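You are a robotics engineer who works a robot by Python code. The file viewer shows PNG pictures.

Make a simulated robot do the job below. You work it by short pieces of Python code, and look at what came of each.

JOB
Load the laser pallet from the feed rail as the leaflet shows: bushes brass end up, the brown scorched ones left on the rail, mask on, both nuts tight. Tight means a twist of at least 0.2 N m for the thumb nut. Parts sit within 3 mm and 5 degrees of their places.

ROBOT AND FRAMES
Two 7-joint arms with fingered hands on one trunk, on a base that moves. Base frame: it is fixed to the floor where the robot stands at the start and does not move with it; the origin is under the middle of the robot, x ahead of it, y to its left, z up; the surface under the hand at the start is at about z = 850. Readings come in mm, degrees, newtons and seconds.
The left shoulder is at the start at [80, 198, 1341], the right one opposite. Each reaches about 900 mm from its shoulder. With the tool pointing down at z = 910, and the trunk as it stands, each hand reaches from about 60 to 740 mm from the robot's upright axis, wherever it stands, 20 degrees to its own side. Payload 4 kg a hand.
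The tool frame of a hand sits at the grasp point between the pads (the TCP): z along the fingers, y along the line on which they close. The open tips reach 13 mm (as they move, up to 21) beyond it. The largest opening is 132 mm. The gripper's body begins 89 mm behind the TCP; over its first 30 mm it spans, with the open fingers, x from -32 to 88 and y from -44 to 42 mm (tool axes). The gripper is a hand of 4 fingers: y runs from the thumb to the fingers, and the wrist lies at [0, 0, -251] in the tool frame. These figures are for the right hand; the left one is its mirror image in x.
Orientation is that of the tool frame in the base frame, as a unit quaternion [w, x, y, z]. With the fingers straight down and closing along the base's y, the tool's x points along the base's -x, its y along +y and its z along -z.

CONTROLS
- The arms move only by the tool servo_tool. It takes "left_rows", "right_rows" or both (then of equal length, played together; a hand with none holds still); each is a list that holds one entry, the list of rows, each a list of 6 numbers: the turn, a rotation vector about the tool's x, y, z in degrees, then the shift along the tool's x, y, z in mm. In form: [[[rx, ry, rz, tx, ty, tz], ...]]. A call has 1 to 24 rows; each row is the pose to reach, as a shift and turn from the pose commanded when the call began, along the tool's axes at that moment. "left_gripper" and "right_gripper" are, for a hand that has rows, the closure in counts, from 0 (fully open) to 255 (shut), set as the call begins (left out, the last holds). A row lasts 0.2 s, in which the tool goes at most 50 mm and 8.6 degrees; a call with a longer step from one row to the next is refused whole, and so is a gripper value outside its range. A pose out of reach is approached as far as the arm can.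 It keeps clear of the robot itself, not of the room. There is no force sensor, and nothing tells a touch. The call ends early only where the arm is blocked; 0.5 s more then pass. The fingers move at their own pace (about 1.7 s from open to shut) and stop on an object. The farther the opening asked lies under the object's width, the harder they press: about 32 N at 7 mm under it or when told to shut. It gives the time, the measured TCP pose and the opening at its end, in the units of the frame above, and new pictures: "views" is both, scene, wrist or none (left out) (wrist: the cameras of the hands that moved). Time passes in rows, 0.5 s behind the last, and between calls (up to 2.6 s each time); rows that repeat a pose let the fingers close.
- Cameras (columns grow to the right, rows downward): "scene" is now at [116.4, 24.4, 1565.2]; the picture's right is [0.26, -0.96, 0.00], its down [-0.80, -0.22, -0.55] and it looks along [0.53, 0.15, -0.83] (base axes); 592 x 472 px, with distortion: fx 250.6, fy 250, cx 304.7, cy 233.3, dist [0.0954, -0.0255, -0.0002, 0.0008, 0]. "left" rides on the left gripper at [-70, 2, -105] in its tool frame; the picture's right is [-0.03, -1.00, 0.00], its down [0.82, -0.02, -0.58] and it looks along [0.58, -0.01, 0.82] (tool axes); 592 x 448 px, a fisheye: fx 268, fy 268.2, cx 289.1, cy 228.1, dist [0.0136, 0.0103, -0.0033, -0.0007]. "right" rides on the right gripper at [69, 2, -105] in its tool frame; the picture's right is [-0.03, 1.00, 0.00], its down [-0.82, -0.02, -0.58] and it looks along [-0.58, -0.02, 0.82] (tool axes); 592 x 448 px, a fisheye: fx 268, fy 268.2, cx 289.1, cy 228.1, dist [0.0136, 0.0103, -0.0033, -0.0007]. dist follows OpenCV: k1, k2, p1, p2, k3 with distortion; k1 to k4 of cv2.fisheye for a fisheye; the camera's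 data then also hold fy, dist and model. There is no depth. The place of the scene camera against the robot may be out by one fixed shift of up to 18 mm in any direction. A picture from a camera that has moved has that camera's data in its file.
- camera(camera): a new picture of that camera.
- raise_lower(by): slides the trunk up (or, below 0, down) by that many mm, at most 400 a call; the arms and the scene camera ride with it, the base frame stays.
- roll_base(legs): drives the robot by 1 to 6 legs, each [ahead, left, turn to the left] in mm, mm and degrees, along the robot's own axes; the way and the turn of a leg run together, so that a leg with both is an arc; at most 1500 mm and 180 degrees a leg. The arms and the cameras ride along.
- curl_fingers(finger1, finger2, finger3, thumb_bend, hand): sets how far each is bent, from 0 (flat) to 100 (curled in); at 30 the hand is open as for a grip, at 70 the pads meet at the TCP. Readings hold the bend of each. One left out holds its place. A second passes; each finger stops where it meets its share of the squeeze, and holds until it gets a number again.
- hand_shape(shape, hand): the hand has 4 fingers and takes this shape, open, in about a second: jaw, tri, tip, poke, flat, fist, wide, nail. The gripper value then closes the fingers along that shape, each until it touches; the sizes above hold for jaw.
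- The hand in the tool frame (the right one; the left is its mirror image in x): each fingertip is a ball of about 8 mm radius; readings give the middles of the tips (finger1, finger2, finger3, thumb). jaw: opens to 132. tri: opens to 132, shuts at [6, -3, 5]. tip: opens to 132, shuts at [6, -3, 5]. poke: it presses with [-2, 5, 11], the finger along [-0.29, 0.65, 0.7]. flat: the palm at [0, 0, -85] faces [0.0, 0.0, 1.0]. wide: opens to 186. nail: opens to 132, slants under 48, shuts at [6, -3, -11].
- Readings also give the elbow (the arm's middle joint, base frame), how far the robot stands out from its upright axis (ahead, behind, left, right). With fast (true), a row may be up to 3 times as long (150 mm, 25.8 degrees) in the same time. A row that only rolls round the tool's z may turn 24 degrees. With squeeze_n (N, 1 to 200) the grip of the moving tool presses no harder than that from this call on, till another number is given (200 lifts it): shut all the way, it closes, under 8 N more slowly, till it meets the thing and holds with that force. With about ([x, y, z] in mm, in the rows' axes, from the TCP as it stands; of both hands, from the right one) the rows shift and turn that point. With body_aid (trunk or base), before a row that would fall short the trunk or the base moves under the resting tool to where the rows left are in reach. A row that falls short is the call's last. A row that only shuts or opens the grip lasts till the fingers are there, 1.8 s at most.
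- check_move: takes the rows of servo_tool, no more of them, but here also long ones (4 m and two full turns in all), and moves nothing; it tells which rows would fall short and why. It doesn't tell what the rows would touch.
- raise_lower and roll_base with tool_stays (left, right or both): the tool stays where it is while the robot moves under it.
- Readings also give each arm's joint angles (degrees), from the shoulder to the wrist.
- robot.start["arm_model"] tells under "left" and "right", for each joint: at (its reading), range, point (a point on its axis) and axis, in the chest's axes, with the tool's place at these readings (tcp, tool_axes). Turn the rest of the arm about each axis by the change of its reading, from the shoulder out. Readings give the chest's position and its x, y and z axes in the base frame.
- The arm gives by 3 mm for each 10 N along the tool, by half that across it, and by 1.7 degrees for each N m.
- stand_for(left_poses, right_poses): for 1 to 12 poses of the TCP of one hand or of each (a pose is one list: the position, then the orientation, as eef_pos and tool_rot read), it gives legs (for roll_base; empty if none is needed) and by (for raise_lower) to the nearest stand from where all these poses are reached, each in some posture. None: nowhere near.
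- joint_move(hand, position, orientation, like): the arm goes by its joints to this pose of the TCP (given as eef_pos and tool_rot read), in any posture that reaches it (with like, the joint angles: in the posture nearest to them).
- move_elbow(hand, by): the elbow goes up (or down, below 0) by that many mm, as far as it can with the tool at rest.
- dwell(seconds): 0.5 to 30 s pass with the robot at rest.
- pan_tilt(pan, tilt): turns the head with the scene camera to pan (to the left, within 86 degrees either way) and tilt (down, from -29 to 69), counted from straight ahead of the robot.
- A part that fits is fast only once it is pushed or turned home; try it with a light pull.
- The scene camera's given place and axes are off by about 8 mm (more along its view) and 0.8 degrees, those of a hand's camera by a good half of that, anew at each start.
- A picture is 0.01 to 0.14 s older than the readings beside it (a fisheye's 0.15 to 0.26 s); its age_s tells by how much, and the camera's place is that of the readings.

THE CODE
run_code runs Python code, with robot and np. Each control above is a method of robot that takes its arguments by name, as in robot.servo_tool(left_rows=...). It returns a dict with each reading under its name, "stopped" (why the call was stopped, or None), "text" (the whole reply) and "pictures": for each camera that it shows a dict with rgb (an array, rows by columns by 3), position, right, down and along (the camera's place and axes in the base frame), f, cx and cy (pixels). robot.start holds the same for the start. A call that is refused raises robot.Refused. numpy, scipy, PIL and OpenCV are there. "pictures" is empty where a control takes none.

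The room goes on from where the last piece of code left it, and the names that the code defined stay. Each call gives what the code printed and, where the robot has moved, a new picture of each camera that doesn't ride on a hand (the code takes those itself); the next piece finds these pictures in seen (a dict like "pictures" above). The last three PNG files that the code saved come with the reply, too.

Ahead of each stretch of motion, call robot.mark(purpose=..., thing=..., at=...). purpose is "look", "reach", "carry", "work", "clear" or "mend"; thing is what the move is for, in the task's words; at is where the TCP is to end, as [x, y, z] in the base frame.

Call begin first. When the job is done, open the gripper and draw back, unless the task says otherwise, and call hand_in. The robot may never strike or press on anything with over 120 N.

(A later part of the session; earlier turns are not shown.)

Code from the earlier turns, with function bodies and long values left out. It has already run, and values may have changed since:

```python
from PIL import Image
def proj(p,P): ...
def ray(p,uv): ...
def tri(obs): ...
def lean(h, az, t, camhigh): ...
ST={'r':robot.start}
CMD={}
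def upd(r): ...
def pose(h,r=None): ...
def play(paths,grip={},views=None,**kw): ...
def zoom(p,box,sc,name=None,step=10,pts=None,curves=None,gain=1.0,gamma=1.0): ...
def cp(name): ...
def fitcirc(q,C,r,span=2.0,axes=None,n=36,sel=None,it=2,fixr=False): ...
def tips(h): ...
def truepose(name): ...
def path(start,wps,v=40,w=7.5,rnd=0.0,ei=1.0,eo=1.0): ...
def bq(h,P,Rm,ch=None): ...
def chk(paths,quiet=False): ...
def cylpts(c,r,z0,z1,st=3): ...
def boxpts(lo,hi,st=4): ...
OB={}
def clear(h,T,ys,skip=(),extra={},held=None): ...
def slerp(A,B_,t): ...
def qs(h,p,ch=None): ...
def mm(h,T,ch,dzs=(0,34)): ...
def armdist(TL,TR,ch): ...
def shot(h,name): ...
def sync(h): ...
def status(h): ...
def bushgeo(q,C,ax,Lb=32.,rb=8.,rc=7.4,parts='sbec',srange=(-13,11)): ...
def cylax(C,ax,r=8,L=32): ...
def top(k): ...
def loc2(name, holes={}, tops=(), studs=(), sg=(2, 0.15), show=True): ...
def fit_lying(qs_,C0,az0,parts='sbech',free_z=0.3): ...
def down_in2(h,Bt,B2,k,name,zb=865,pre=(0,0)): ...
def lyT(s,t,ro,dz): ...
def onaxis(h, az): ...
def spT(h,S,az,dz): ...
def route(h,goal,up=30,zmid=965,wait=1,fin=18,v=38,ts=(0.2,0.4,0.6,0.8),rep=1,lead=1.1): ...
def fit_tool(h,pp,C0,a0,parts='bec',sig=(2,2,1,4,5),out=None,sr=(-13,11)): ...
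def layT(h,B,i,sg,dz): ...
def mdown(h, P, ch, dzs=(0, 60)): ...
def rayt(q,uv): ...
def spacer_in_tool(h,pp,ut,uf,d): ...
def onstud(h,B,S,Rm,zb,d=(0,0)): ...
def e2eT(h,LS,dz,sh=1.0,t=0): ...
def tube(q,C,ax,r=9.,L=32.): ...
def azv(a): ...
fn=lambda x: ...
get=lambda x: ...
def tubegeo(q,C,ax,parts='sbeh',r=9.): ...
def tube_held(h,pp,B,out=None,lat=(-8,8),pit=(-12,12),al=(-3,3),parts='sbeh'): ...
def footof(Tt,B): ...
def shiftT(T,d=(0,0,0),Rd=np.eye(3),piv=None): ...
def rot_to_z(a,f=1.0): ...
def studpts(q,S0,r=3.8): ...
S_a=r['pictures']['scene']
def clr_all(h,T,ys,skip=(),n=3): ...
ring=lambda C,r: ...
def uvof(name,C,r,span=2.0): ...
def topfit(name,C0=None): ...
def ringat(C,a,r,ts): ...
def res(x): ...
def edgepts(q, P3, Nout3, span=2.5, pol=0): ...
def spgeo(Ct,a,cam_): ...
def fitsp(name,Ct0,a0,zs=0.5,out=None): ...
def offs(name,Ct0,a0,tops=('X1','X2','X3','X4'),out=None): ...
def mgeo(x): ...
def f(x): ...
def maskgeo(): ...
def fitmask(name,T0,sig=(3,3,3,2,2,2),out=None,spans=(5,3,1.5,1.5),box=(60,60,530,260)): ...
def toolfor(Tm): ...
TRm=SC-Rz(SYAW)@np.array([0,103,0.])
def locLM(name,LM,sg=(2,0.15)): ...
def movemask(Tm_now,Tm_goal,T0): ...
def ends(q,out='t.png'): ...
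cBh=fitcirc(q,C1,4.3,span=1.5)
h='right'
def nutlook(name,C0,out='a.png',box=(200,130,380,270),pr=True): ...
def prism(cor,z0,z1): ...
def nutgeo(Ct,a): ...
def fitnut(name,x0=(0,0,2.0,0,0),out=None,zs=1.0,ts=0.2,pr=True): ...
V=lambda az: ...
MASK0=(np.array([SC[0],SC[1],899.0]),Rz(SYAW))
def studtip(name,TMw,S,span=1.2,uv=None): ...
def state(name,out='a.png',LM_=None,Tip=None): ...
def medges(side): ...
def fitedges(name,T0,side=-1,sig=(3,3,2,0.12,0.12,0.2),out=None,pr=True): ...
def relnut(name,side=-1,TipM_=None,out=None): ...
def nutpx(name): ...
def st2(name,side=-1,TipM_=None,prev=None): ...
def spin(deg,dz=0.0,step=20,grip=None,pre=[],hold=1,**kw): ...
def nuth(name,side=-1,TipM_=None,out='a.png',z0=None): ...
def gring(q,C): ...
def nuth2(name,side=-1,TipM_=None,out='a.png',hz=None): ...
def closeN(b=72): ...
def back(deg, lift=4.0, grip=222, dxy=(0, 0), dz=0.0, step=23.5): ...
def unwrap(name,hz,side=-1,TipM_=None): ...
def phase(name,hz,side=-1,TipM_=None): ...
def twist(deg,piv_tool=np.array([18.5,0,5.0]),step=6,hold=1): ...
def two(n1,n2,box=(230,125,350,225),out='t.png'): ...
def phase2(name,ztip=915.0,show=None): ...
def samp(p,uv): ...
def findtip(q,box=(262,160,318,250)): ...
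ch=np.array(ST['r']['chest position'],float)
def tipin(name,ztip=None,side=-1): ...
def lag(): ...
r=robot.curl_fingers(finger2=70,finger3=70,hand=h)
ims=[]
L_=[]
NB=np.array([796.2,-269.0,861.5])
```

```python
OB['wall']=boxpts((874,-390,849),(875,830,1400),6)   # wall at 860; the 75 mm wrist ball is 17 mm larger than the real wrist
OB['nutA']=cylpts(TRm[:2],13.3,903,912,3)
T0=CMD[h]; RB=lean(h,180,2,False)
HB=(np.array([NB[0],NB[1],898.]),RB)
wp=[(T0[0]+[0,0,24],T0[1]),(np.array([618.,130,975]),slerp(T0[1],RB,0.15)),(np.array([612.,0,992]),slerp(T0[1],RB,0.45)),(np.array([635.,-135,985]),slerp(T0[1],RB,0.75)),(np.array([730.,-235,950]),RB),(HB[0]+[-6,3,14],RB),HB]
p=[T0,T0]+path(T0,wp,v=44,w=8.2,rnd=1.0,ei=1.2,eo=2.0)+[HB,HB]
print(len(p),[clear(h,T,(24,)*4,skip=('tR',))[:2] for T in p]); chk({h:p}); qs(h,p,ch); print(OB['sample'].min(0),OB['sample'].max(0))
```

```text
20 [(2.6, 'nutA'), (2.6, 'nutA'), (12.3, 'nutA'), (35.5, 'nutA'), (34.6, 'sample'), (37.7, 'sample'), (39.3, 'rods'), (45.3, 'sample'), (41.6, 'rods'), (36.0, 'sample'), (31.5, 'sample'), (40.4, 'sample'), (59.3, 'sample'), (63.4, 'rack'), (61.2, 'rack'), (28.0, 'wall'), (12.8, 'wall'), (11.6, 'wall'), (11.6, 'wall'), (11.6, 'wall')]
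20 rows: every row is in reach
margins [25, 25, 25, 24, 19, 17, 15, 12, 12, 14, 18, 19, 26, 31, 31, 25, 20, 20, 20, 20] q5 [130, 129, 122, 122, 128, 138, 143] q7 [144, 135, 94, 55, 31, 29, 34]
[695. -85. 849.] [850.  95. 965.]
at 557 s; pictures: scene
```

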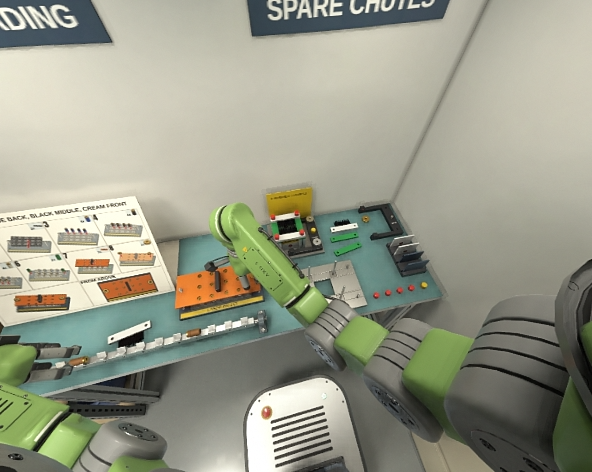

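```python
robot.mark(purpose='reach',thing='second brass thumb nut',at=[796,-269,864])
play({h:p},grip={h:194},squeeze_n=20); print(ST['r']['stands out'],ST['r']['chest position'])
shot(h,'R146'); q=cp('R146'); P_,R_=pose(h)
cO=fitcirc(q,NB,13.05,span=3.0,it=3); cH=fitcirc(q,cO[0],4.75,span=1.5); print(cO,cH)
Image.fromarray(q['rgb']).resize((1184,896),Image.BICUBIC).save('a.png')
zoom(q,(245,140,335,230),9,'b.png',gamma=0.8,pts=proj(q,np.vstack([ring(cO[0],cO[1]),ring(cH[0],cH[1])])))
print(tri([(cp('R101'),proj(cp('R101'),cBh[0][None])[0]),(q,proj(q,cH[0][None])[0])]))
```

```text
right t 561.9 P [ 793.9 -267.8  896.2] err [-2.3  1.2 -1.8] rot err [-0.2  0.1  0.2] gap 31.3 q [ 18.1  33.9  22.9  34.7 145.6 108.6  36.1] stopped None
[675.0, 275.0, 538.0, 436.0] [178.7, 111.8, 1379.9]
(array([ 793.3, -268.5,  861.5]), 13.650731178013375, 0.11261386214510372) (array([ 793.6, -268.5,  861.5]), 4.54722378863605, 0.14322484718969308)
(array([ 794.1, -269.1,  862. ]), [array([0.9, 0.8]), array([-0.9,  1. ])])
at 562 s; pictures: scene, a.png, b.png
```

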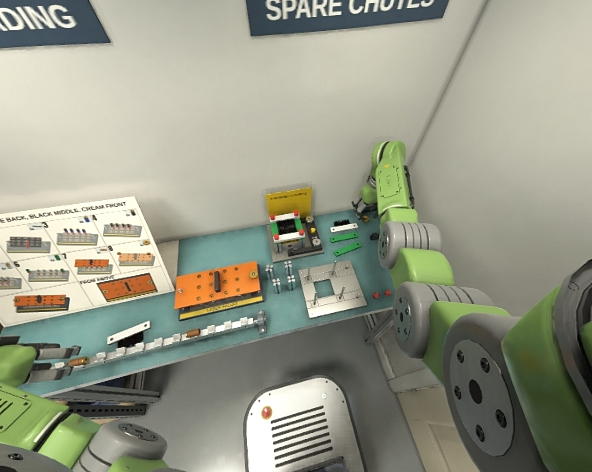

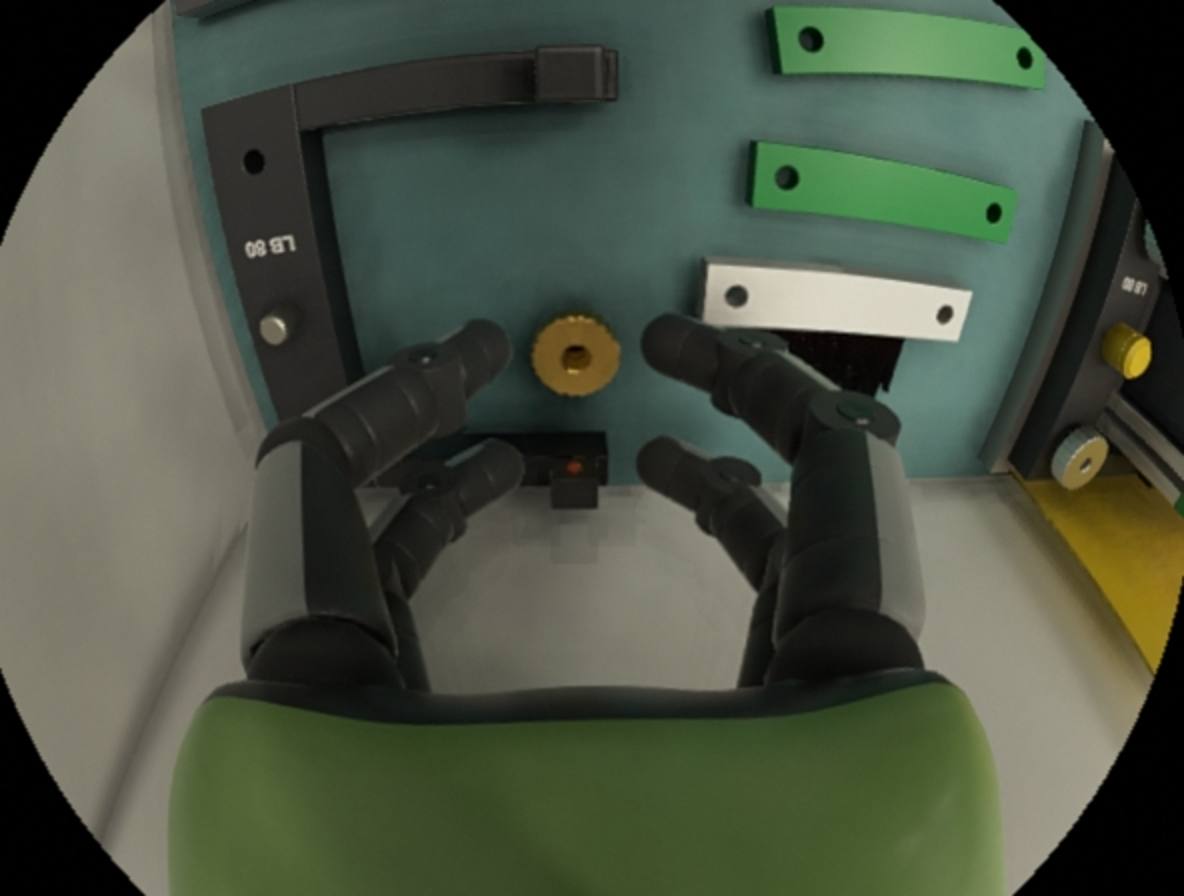

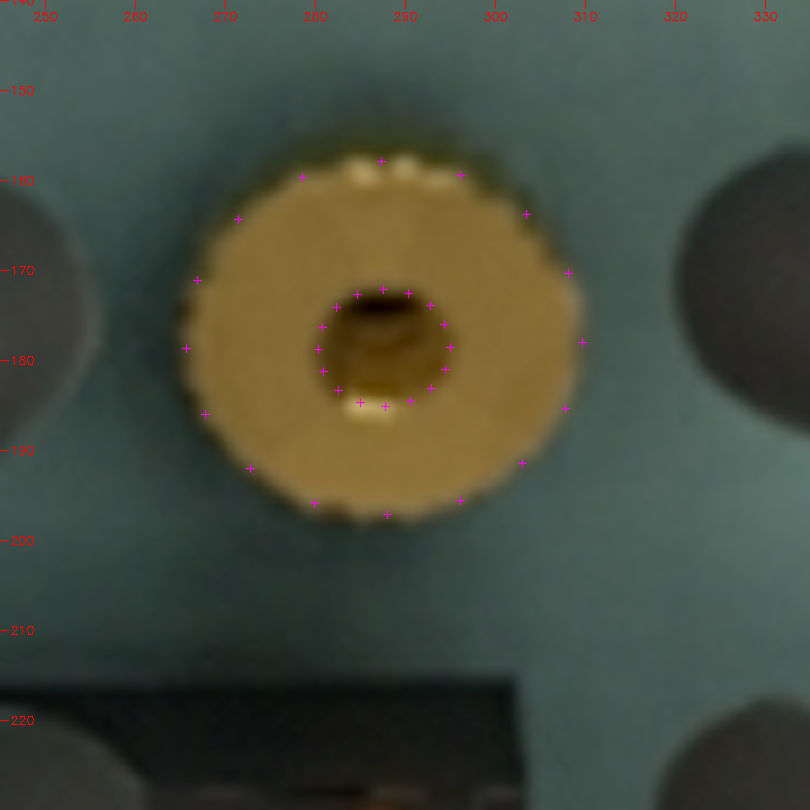

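```python
NB=np.array([793.5,-268.5,861.8])
P_,R_=truepose('R146'); T0=CMD[h]
d=NB+[0,0,2.0]-P_; print(d)
g=shiftT(T0,d)
p=path(T0,[shiftT(T0,d*[1,1,0.55]),g],v=13,eo=2.2,rnd=0.5)+[g,g]
play({h:p},grip={h:216}); print(tips(h).tolist(),ST['r']['stands out'])
shot(h,'R147'); q=cp('R147'); P_,R_=truepose('R147')
cO=fitcirc(q,NB,13.3,span=3.0,it=3); cH=fitcirc(q,cO[0],4.7,span=1.5); print(cO,cH,'px',proj(q,cH[0][None]).round(1),'in tool',(R_.T@(cH[0]-P_)).round(2).tolist())
zoom(q,(200,130,380,270),6,'a.png',gamma=0.7,pts=proj(q,np.vstack([ring(cO[0],cO[1]),ring(cH[0],cH[1])])))
```

```text
[ -0.4   0.  -33. ]
right t 563.5 P [ 795.4 -268.5  864.8] err [-0.4  0.5 -0.2] rot err [-0.2  0.1  0.2] gap 20.2 q [ 18.1  37.6  16.2  32.1 149.3 100.8  39.7] stopped None
[[17.7, 17.7, 5.4], [-17.6, 18.5, 4.9], [-18.0, -18.3, 4.6], [17.6, -18.2, 5.2]] [676.0, 275.0, 538.0, 433.0]
(array([ 795.1, -270.3,  861.8]), 13.535383639539768, 0.1857271156184926) (array([ 795. , -270.2,  861.8]), 4.581373418154041, 0.13529708691864606) px [[286.1 206.2]] in tool [0.92, -0.99, 2.68]
at 564 s; pictures: scene, a.png
```

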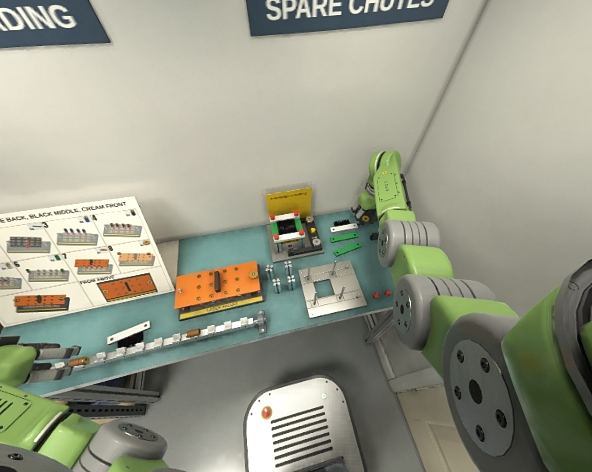

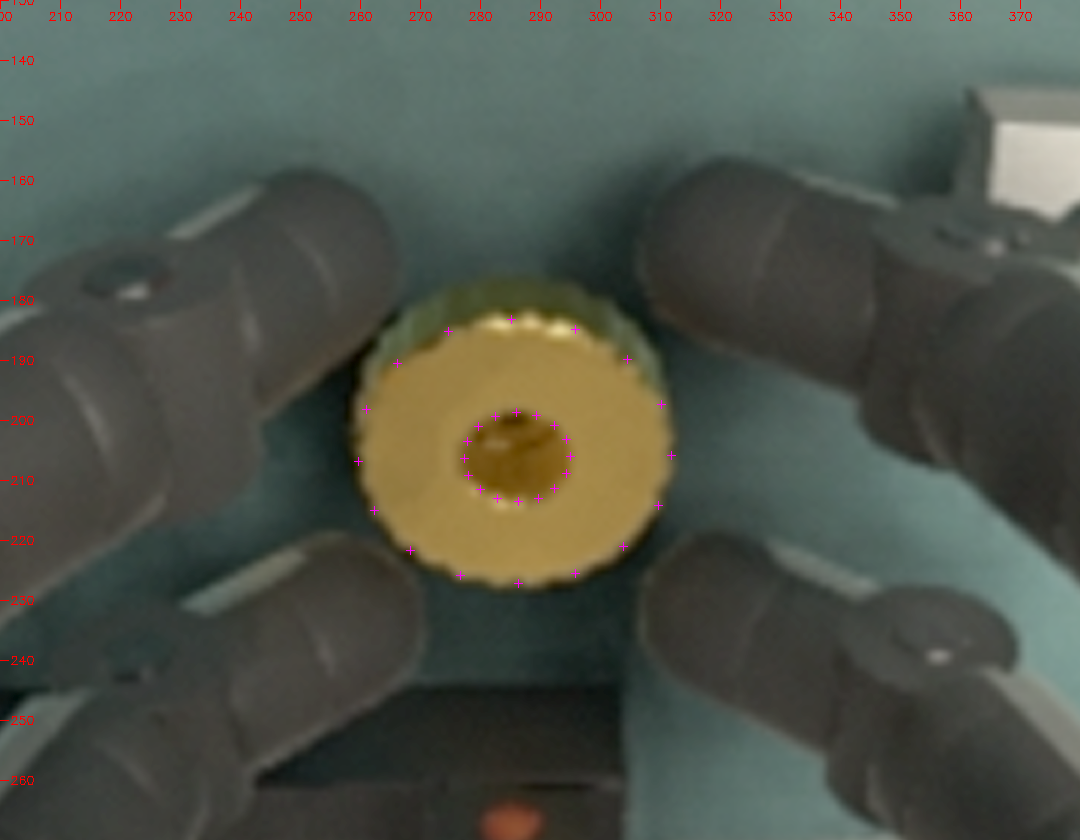

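```python
T0=CMD[h]; g=shiftT(T0,T0[1]@np.array([0.7,-1.1,0])+[0,0,-2.2])
play({h:[g,g,g]}); print(tips(h).tolist())
shot(h,'R148'); q=cp('R148'); P_,R_=truepose('R148')
cO=fitcirc(q,cO[0],13.5,span=3.0,it=3); cH=fitcirc(q,cO[0],4.6,span=1.5); print(cO,cH,'px',proj(q,cH[0][None]).round(1),'in tool',(R_.T@(cH[0]-P_)).round(2).tolist())
zoom(q,(200,130,380,270),6,'a.png',gamma=0.7,pts=proj(q,np.vstack([ring(cO[0],cO[1]),ring(cH[0],cH[1])])))
```

```text
right t 564.2 P [ 795.8 -267.8  865.1] err [0.7 2.3 2.3] rot err [-0.1  0.1  0.2] gap 20.6 q [ 18.2  38.2  15.7  31.6 149.5 100.5  39.8] stopped None
[[17.7, 17.4, 5.1], [-17.6, 18.5, 4.9], [-18.0, -18.3, 4.6], [17.6, -18.2, 5.2]]
(array([ 795.3, -269. ,  861.8]), 13.683083768092544, 0.18306430326280432) (array([ 795.6, -269.2,  861.8]), 5.002260080176731, 0.08451595875475704) px [[286.8 206.9]] in tool [-0.1, -0.66, 3.73]
at 564 s; pictures: scene, a.png
```

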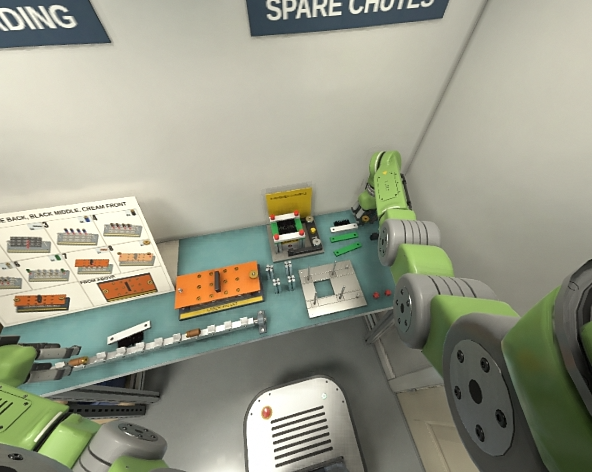

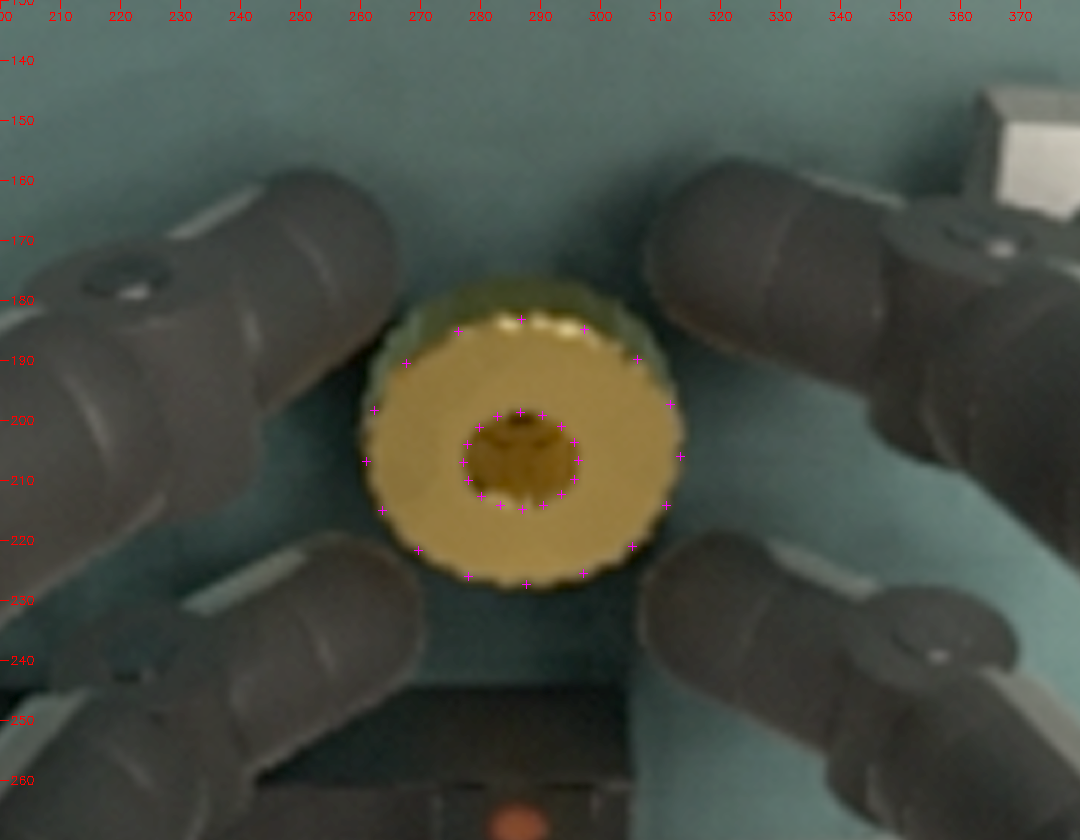

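```python
robot.mark(purpose='carry',thing='second brass thumb nut',at=[640,365,928])
g=shiftT(CMD[h],(-0.3,0,1.4)); play({h:[g]})
closeN(); status(h); print(tips(h).tolist())
shot(h,'R149'); fitnut('R149',(0.1,0.3,1.5,0,0),zs=0.6)
play({h:[shiftT(g,(-0.2*z,0,z)) for z in (2,5,8,9,9,9,9)]}); print(tips(h).tolist())
shot(h,'R150'); xN=fitnut('R150',(0.1,0.3,1.5,0,0),zs=0.6); print(nutpx('R149'),nutpx('R150'))
two('R149','R150',box=(235,155,345,255))
```

```text
right t 564.6 P [ 795.5 -268.2  865.4] err [0.7 1.9 1.2] rot err [-0.1  0.1  0.2] gap 20.6 q [ 18.2  37.9  15.9  31.8 149.4 100.7  39.6] stopped None
right t 565.9 P [ 794.9 -268.3  864.6] err [0.1 1.8 0.4] rot err [-0.1  0.1  0.2] gap 0.0 q [ 18.2  37.6  16.1  32.  149.3 100.8  39.6] stopped None
[[17.9, 9.4, 5.2], [-17.7, 6.0, 3.6], [-18.0, -7.2, 4.0], [19.5, -4.3, 3.5]]
R149 nut top in tool [-0.12, 0.65, 0.65] tilt deg [-5.5, 5.0] med 0.39
right t 567.8 P [ 791.5 -268.1  871.7] err [-1.5  2.  -1.5] rot err [-0.2  0.1  0.2] gap 0.0 q [ 18.3  35.5  18.5  33.6 148.1 103.4  38.3] stopped None
[[18.2, 8.9, 3.6], [-17.7, 7.3, 4.2], [-18.0, -7.2, 4.0], [19.4, -6.2, 3.2]]
R150 nut top in tool [-0.49, 0.46, 1.56] tilt deg [-3.9, 4.3] med 0.45
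([0.36, 0.67, 0.9], 4.45, [1.35, -0.22, 0.9], 14.05) ([-0.32, 0.02, 0.9], 4.84, [0.87, -0.08, 0.9], 13.5)
at 568 s; pictures: scene, t.png
```

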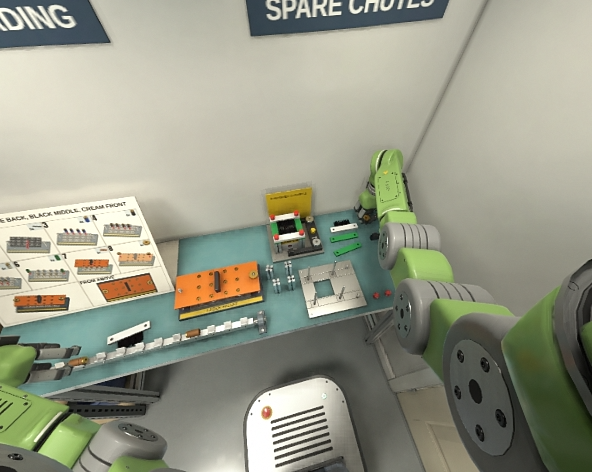

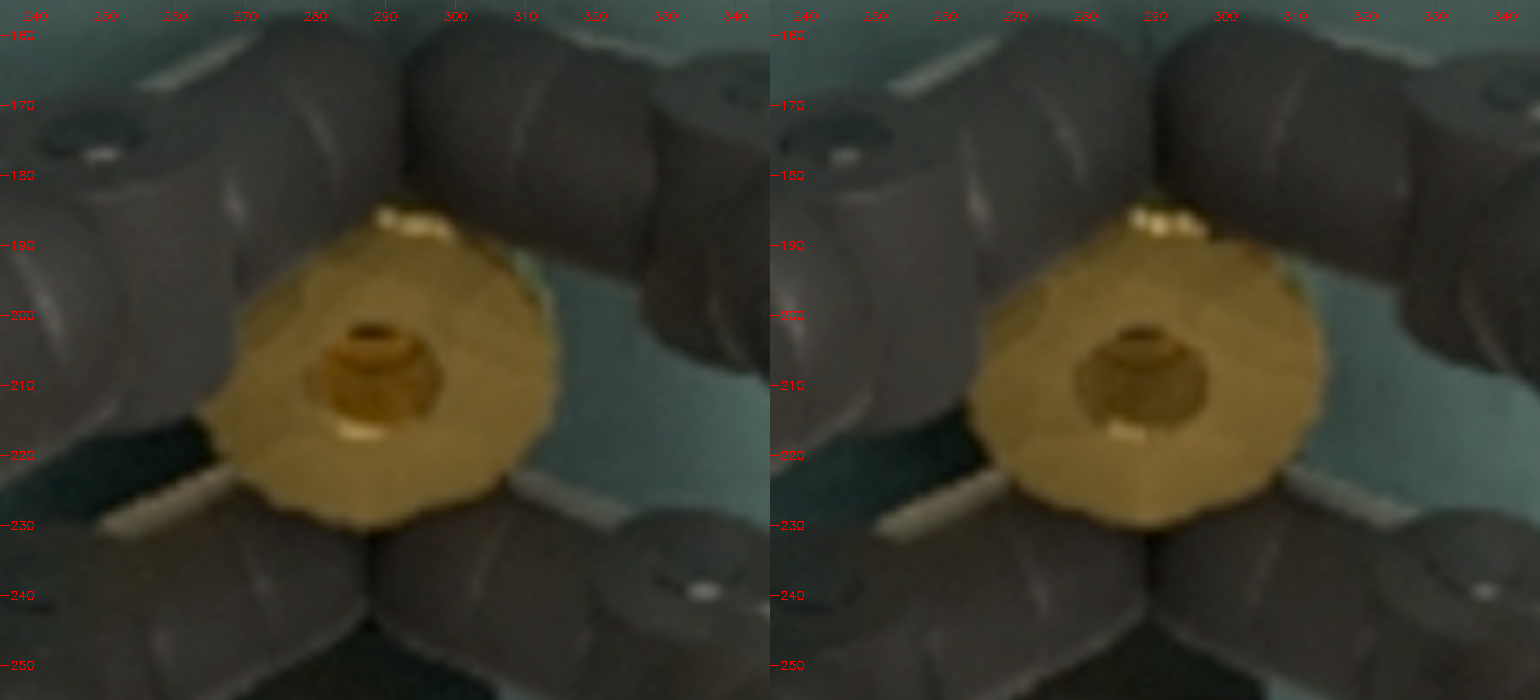

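```python
closeN(72); status(h); print(tips(h).tolist())
shot(h,'R151'); xN=fitnut('R151',(0.1,0.3,1.5,0,0),zs=0.6); print(nutpx('R151'))
two('R150','R151',box=(235,155,345,255))
```

```text
right t 568.7 P [ 791.6 -268.2  871.8] err [-1.4  1.9 -1.4] rot err [-0.1  0.1  0.2] gap 0.0 q [ 18.3  35.6  18.5  33.6 148.1 103.4  38.3] stopped None
[[18.2, 7.6, 4.2], [-17.7, 7.3, 4.2], [-18.0, -7.2, 4.0], [19.4, -6.2, 3.2]]
R151 nut top in tool [-0.78, 0.05, 1.74] tilt deg [-4.5, 1.3] med 0.41
([-0.29, -0.26, 0.9], 4.74, [0.1, 0.23, 0.9], 12.87)
at 569 s; pictures: scene, t.png
```

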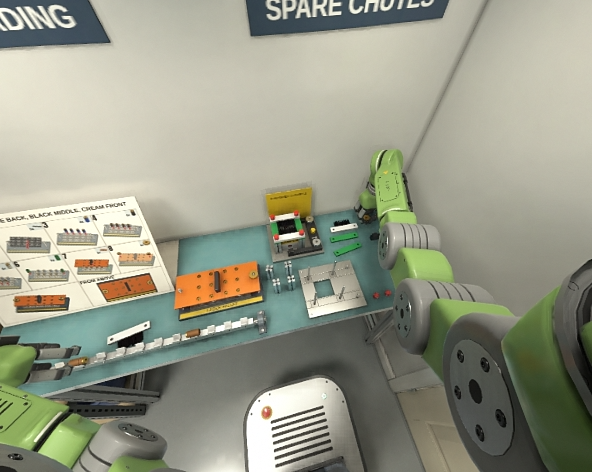

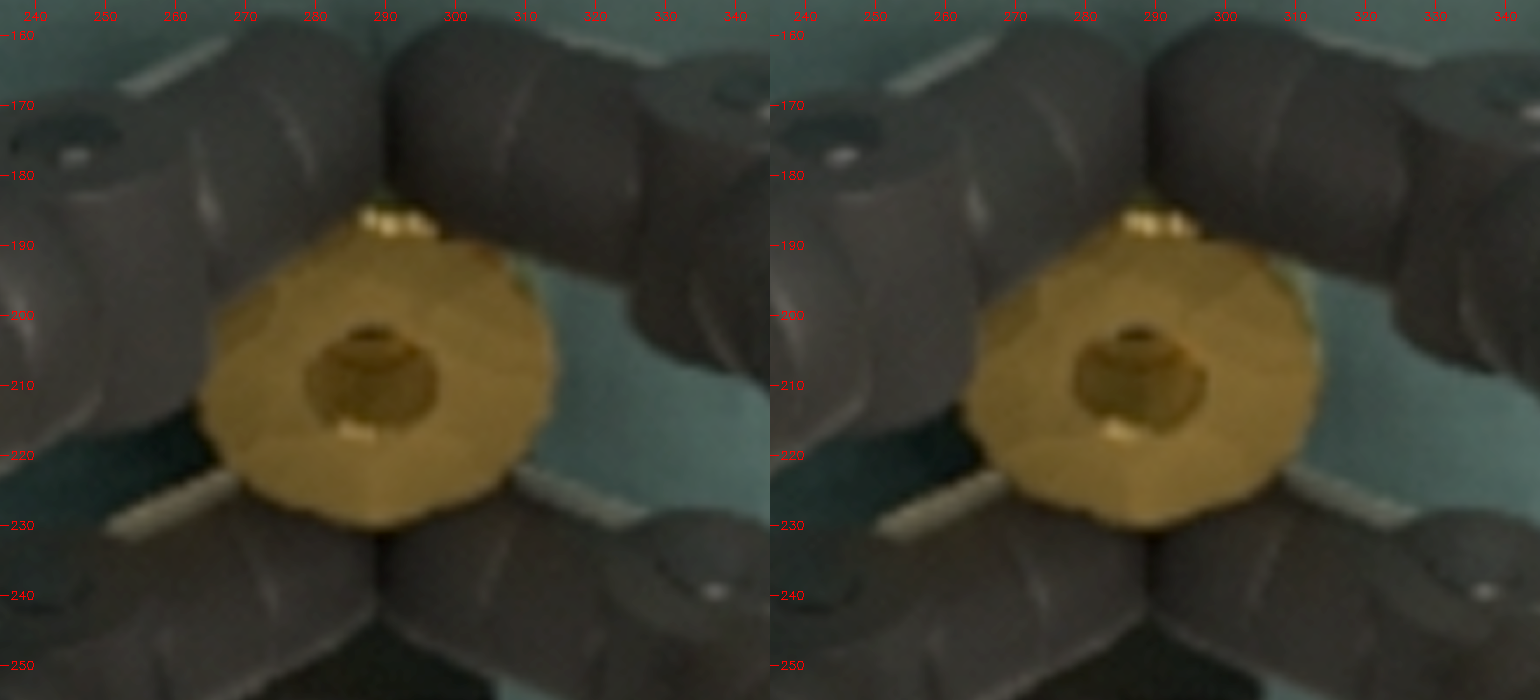

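```python
import inspect
h='right'
shot(h,'R152'); status(h); print(tips(h)); 
Image.fromarray(cp('R152')['rgb']).resize((1184,896)).save('a.png')
sc=robot.camera(camera='scene')['pictures']['scene']; Image.fromarray(sc['rgb']).resize((1184,944)).save('b.png')
print(CMD[h][0],CMD[h][1].round(3))
for az in (0,40,78,90,180,270): print(az,V(az)[:,0].round(2), bq(h,np.array([640.1,364.7,937.]),V(az),np.array(ST['r']['chest position'])))
```

```text
right t 568.7 P [ 791.6 -268.2  871.8] err [-1.4  1.9 -1.4] rot err [-0.1  0.1  0.2] gap 0.0 q [ 18.3  35.6  18.5  33.6 148.1 103.4  38.3] stopped None
[[ 18.2   7.6   4.2]
 [-17.7   7.3   4.2]
 [-18.   -7.2   4. ]
 [ 19.4  -6.2   3.2]]
[ 793.  -270.1  873.2] [[-1.  0.  0.]
 [ 0.  1. -0.]
 [-0.  0. -1.]]
0 [1. 0. 0.] [-49.6  50.1   3.6  40.4 141.7 115.4 -78.8]
40 [0.8 0.6 0. ] [ -49.6   50.1    3.6   40.4  141.7  115.4 -118.8]
78 [0.2 1.  0. ] [ -49.6   45.2   23.3   19.5  146.1  106.9 -152.4]
90 [0. 1. 0.] [ -49.6   45.7   27.7   11.5  148.   102.7 -162.5]
180 [-1.  0.  0.] [-49.6  50.1   3.6  40.4 141.7 115.4 101.2]
270 [-0. -1.  0.] [-49.6  50.1   3.6  40.4 141.7 115.4  11.2]
at 569 s; pictures: a.png, b.png
```

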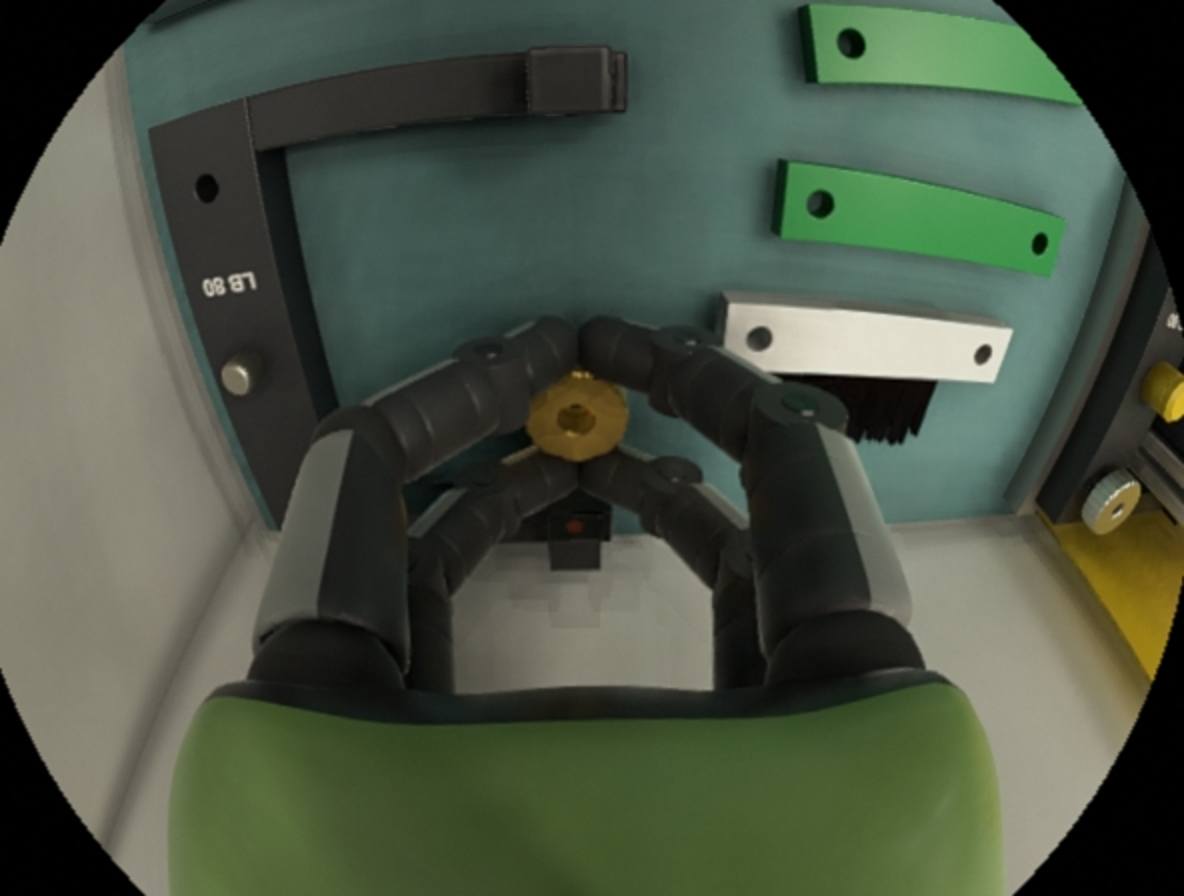

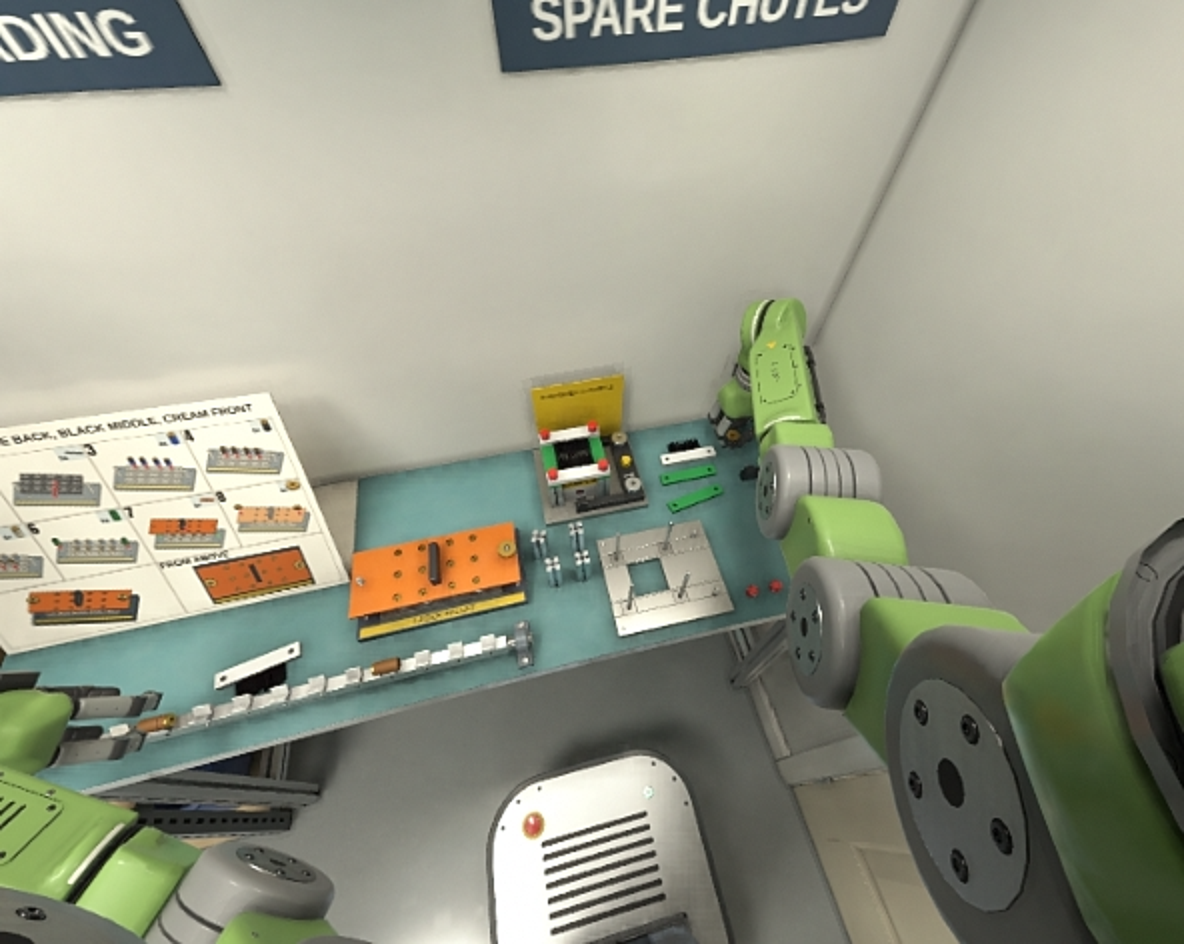

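```python
ch=np.array(ST['r']['chest position']); print(ch)
AZ0=70
S0=np.array([640.1,364.7,913.5])
Pst=np.r_[(S0-32*azv(AZ0))[:2],937]
wps=[((788,-268,890),lean(h,180,2,False),12),((730,-235,950),V(185),24),((635,-135,985),V(215),32),((612,0,992),V(265),34),((612,150,985),V(335),34),((620,270,968),V(410),30),(Pst,V(AZ0),22)]
p=path(CMD[h],wps,v=30,w=7.5,rnd=1.5,ei=1.5,eo=2.0)
print(len(p)); chk({h:p}); qs(h,p)
ys=(7.6,7.3,-7.2,-6.2)
for i in range(0,len(p),3): print(i,p[i][0].round(0),clr_all(h,p[i],ys,n=2),armdist(CMD['left'],p[i],ch))
for az in range(-250,90,20): print(az,clr_all(h,(np.array([640.1,364.7,916.]),V(az)),ys,skip=('tL','mask'),n=2),armdist(CMD['left'],(np.array([640.1,364.7,916.]),V(az)),ch))
```

```text
[ 178.5  112.4 1379.9]
42
42 rows: every row is in reach
margins [18, 20, 23, 29, 30, 30, 29, 25, 23, 17, 17, 15, 14, 13, 13, 12, 12, 12, 13, 14, 15, 17, 17, 17, 17, 17, 19, 22, 23, 23, 23, 26, 29, 29, 30, 30, 30, 27, 24, 22, 22, 22] q5 [145, 134, 133, 120, 120, 120, 120, 120, 120, 125, 125, 129, 133, 139] q7 [36, 23, 16, -9, -21, -34, -48, -63, -79, -91, -110, -124, -139, -149]
0 [ 792. -270.  877.] [(14.9, 'table', 'f12'), (15.4, 'brk', 'f22')] 361
3 [ 761. -253.  917.] [(40.8, 'brk', 'th2'), (42.3, 'wall', 'wr1')] 356
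6 [ 710. -213.  956.] [(75.7, 'rack', 'th1'), (76.3, 'sample', 'f20')] 329
9 [ 651. -149.  979.] [(48.3, 'sample', 'f21'), (63.2, 'rods', 'f11')] 319
12 [627. -88. 987.] [(39.1, 'sample', 'f31'), (40.4, 'rods', 'f12')] 327
15 [617. -29. 990.] [(42.4, 'rods', 'f32'), (49.6, 'sample', 'f31')] 332
18 [612.  24. 991.] [(44.0, 'rods', 'th2'), (55.7, 'sample', 'th1')] 330
21 [612.  71. 989.] [(51.5, 'sample', 'th1'), (66.6, 'rods', 'f12')] 325
24 [612. 118. 986.] [(59.2, 'sample', 'th1'), (99, None, None)] 315
27 [613. 161. 983.] [(76.3, 'sample', 'f11'), (99, None, None)] 302
30 [615. 196. 978.] [(66.4, 'mask', 'th1'), (87.9, 'sample', 'f10')] 294
33 [617. 231. 973.] [(45.4, 'mask', 'th2'), (99, None, None)] 282
36 [620. 269. 966.] [(33.4, 'mask', 'f32'), (82.1, 'tL', 'th1')] 270
39 [627. 322. 943.] [(27.3, 'tL', 'th2'), (31.0, 'mask', 'th2')] 256
-250 [(10.5, 'sp1', 'f32'), (23.9, 'Y4', 'f32')] -1
-230 [(10.5, 'sp1', 'f32'), (20.3, 'leaflet', 'f20')] 243
-210 [(10.7, 'sp1', 'f32'), (23.2, 'leaflet', 'f20')] 243
-190 [(10.9, 'sp1', 'f32'), (26.0, 'Y4', 'f31')] 243
-170 [(11.1, 'sp1', 'f22'), (26.0, 'Y4', 'th1')] 243
-150 [(10.9, 'sp1', 'th2'), (23.6, 'Y4', 'th1')] 243
-130 [(10.7, 'sp1', 'th2'), (24.2, 'Y4', 'th2')] 243
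-110 [(10.5, 'sp1', 'th2'), (23.7, 'Y4', 'th2')] 243
-90 [(10.4, 'sp1', 'th2'), (19.8, 'leaflet', 'f30')] 243
-70 [(10.3, 'sp1', 'th2'), (19.6, 'Y4', 'f12')] 243
-50 [(10.3, 'sp1', 'th2'), (20.3, 'leaflet', 'th0')] 243
-30 [(10.3, 'sp1', 'th2'), (22.6, 'Y4', 'f12')] 243
-10 [(10.4, 'sp1', 'th2'), (21.7, 'leaflet', 'cam')] 243
10 [(10.6, 'sp1', 'th2'), (10.6, 'leaflet', 'cam')] 243
30 [(9.4, 'leaflet', 'cam'), (10.7, 'sp1', 'th2')] 243
50 [(10.6, 'sp1', 'f32'), (18.8, 'leaflet', 'cam')] 243
70 [(10.4, 'sp1', 'f32'), (19.6, 'Y4', 'f22')] 243
at 569 s; pictures: scene
```

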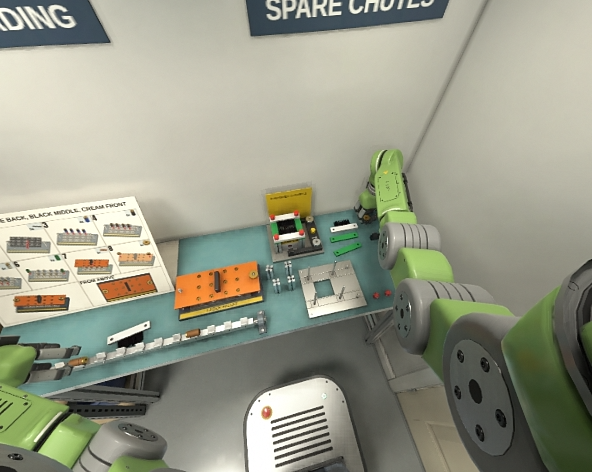

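```python
robot.mark(purpose='carry',thing='second thumb nut',at=[640.1,364.7,922.0])
play({h:p[:21]})
shot(h,'R153'); print(tips(h).tolist())
two('R152','R153',box=(245,165,335,250))
```

```text
right t 574.1 P [611.1  53.5 989.8] err [-0.9 -1.8  0.4] rot err [0.2 0.  0.2] gap 0.0 q [-22.  -27.5  85.3  52.2 124.7 141.9 -55.1] stopped None
[[18.2, 7.6, 4.2], [-17.7, 7.3, 4.2], [-18.0, -7.2, 4.0], [19.4, -6.2, 3.2]]
at 574 s; pictures: scene, t.png
```

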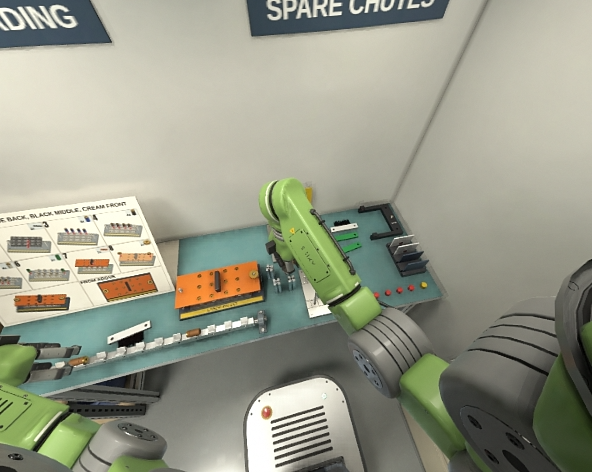

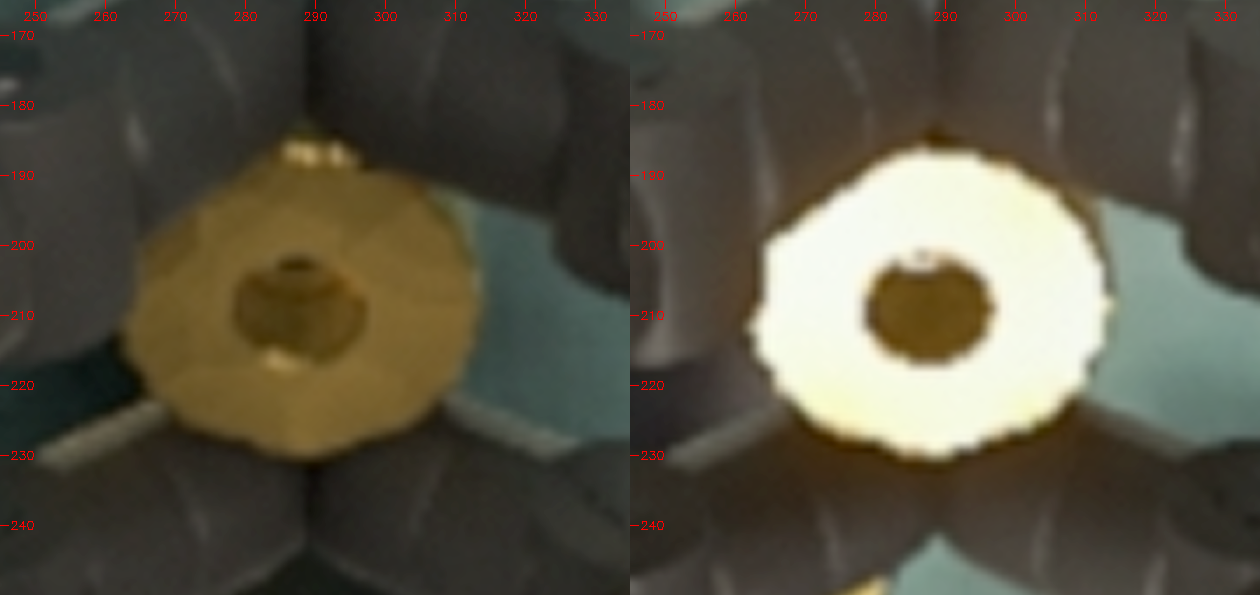

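```python
play({h:p[21:]+[p[-1]]*2})
shot(h,'R154'); print(tips(h).tolist())
Image.fromarray(cp('R154')['rgb']).resize((1184,896)).save('a.png')
two('R152','R154',box=(245,165,335,250))
T154=fitedges('R154',MASK0,+1,out='b.png'); print(T154[0])
```

```text
right t 578.9 P [626.3 337.1 933.8] err [-2.9  2.5 -3.2] rot err [-0.   0.2  0.2] gap 0.0 q [ -49.2   30.5   45.    14.3  144.9  109.2 -146.7] stopped None
[[18.2, 7.6, 4.2], [-17.7, 7.3, 4.2], [-18.0, -7.2, 4.0], [19.4, -6.2, 3.2]]
R154 x [0.5, 1.23, 6.01, -0.03, 0.02, 0.02] n 50 26 56 med 0.13
[639.8 262.9 905.1]
at 579 s; pictures: scene, a.png, t.png, b.png
```

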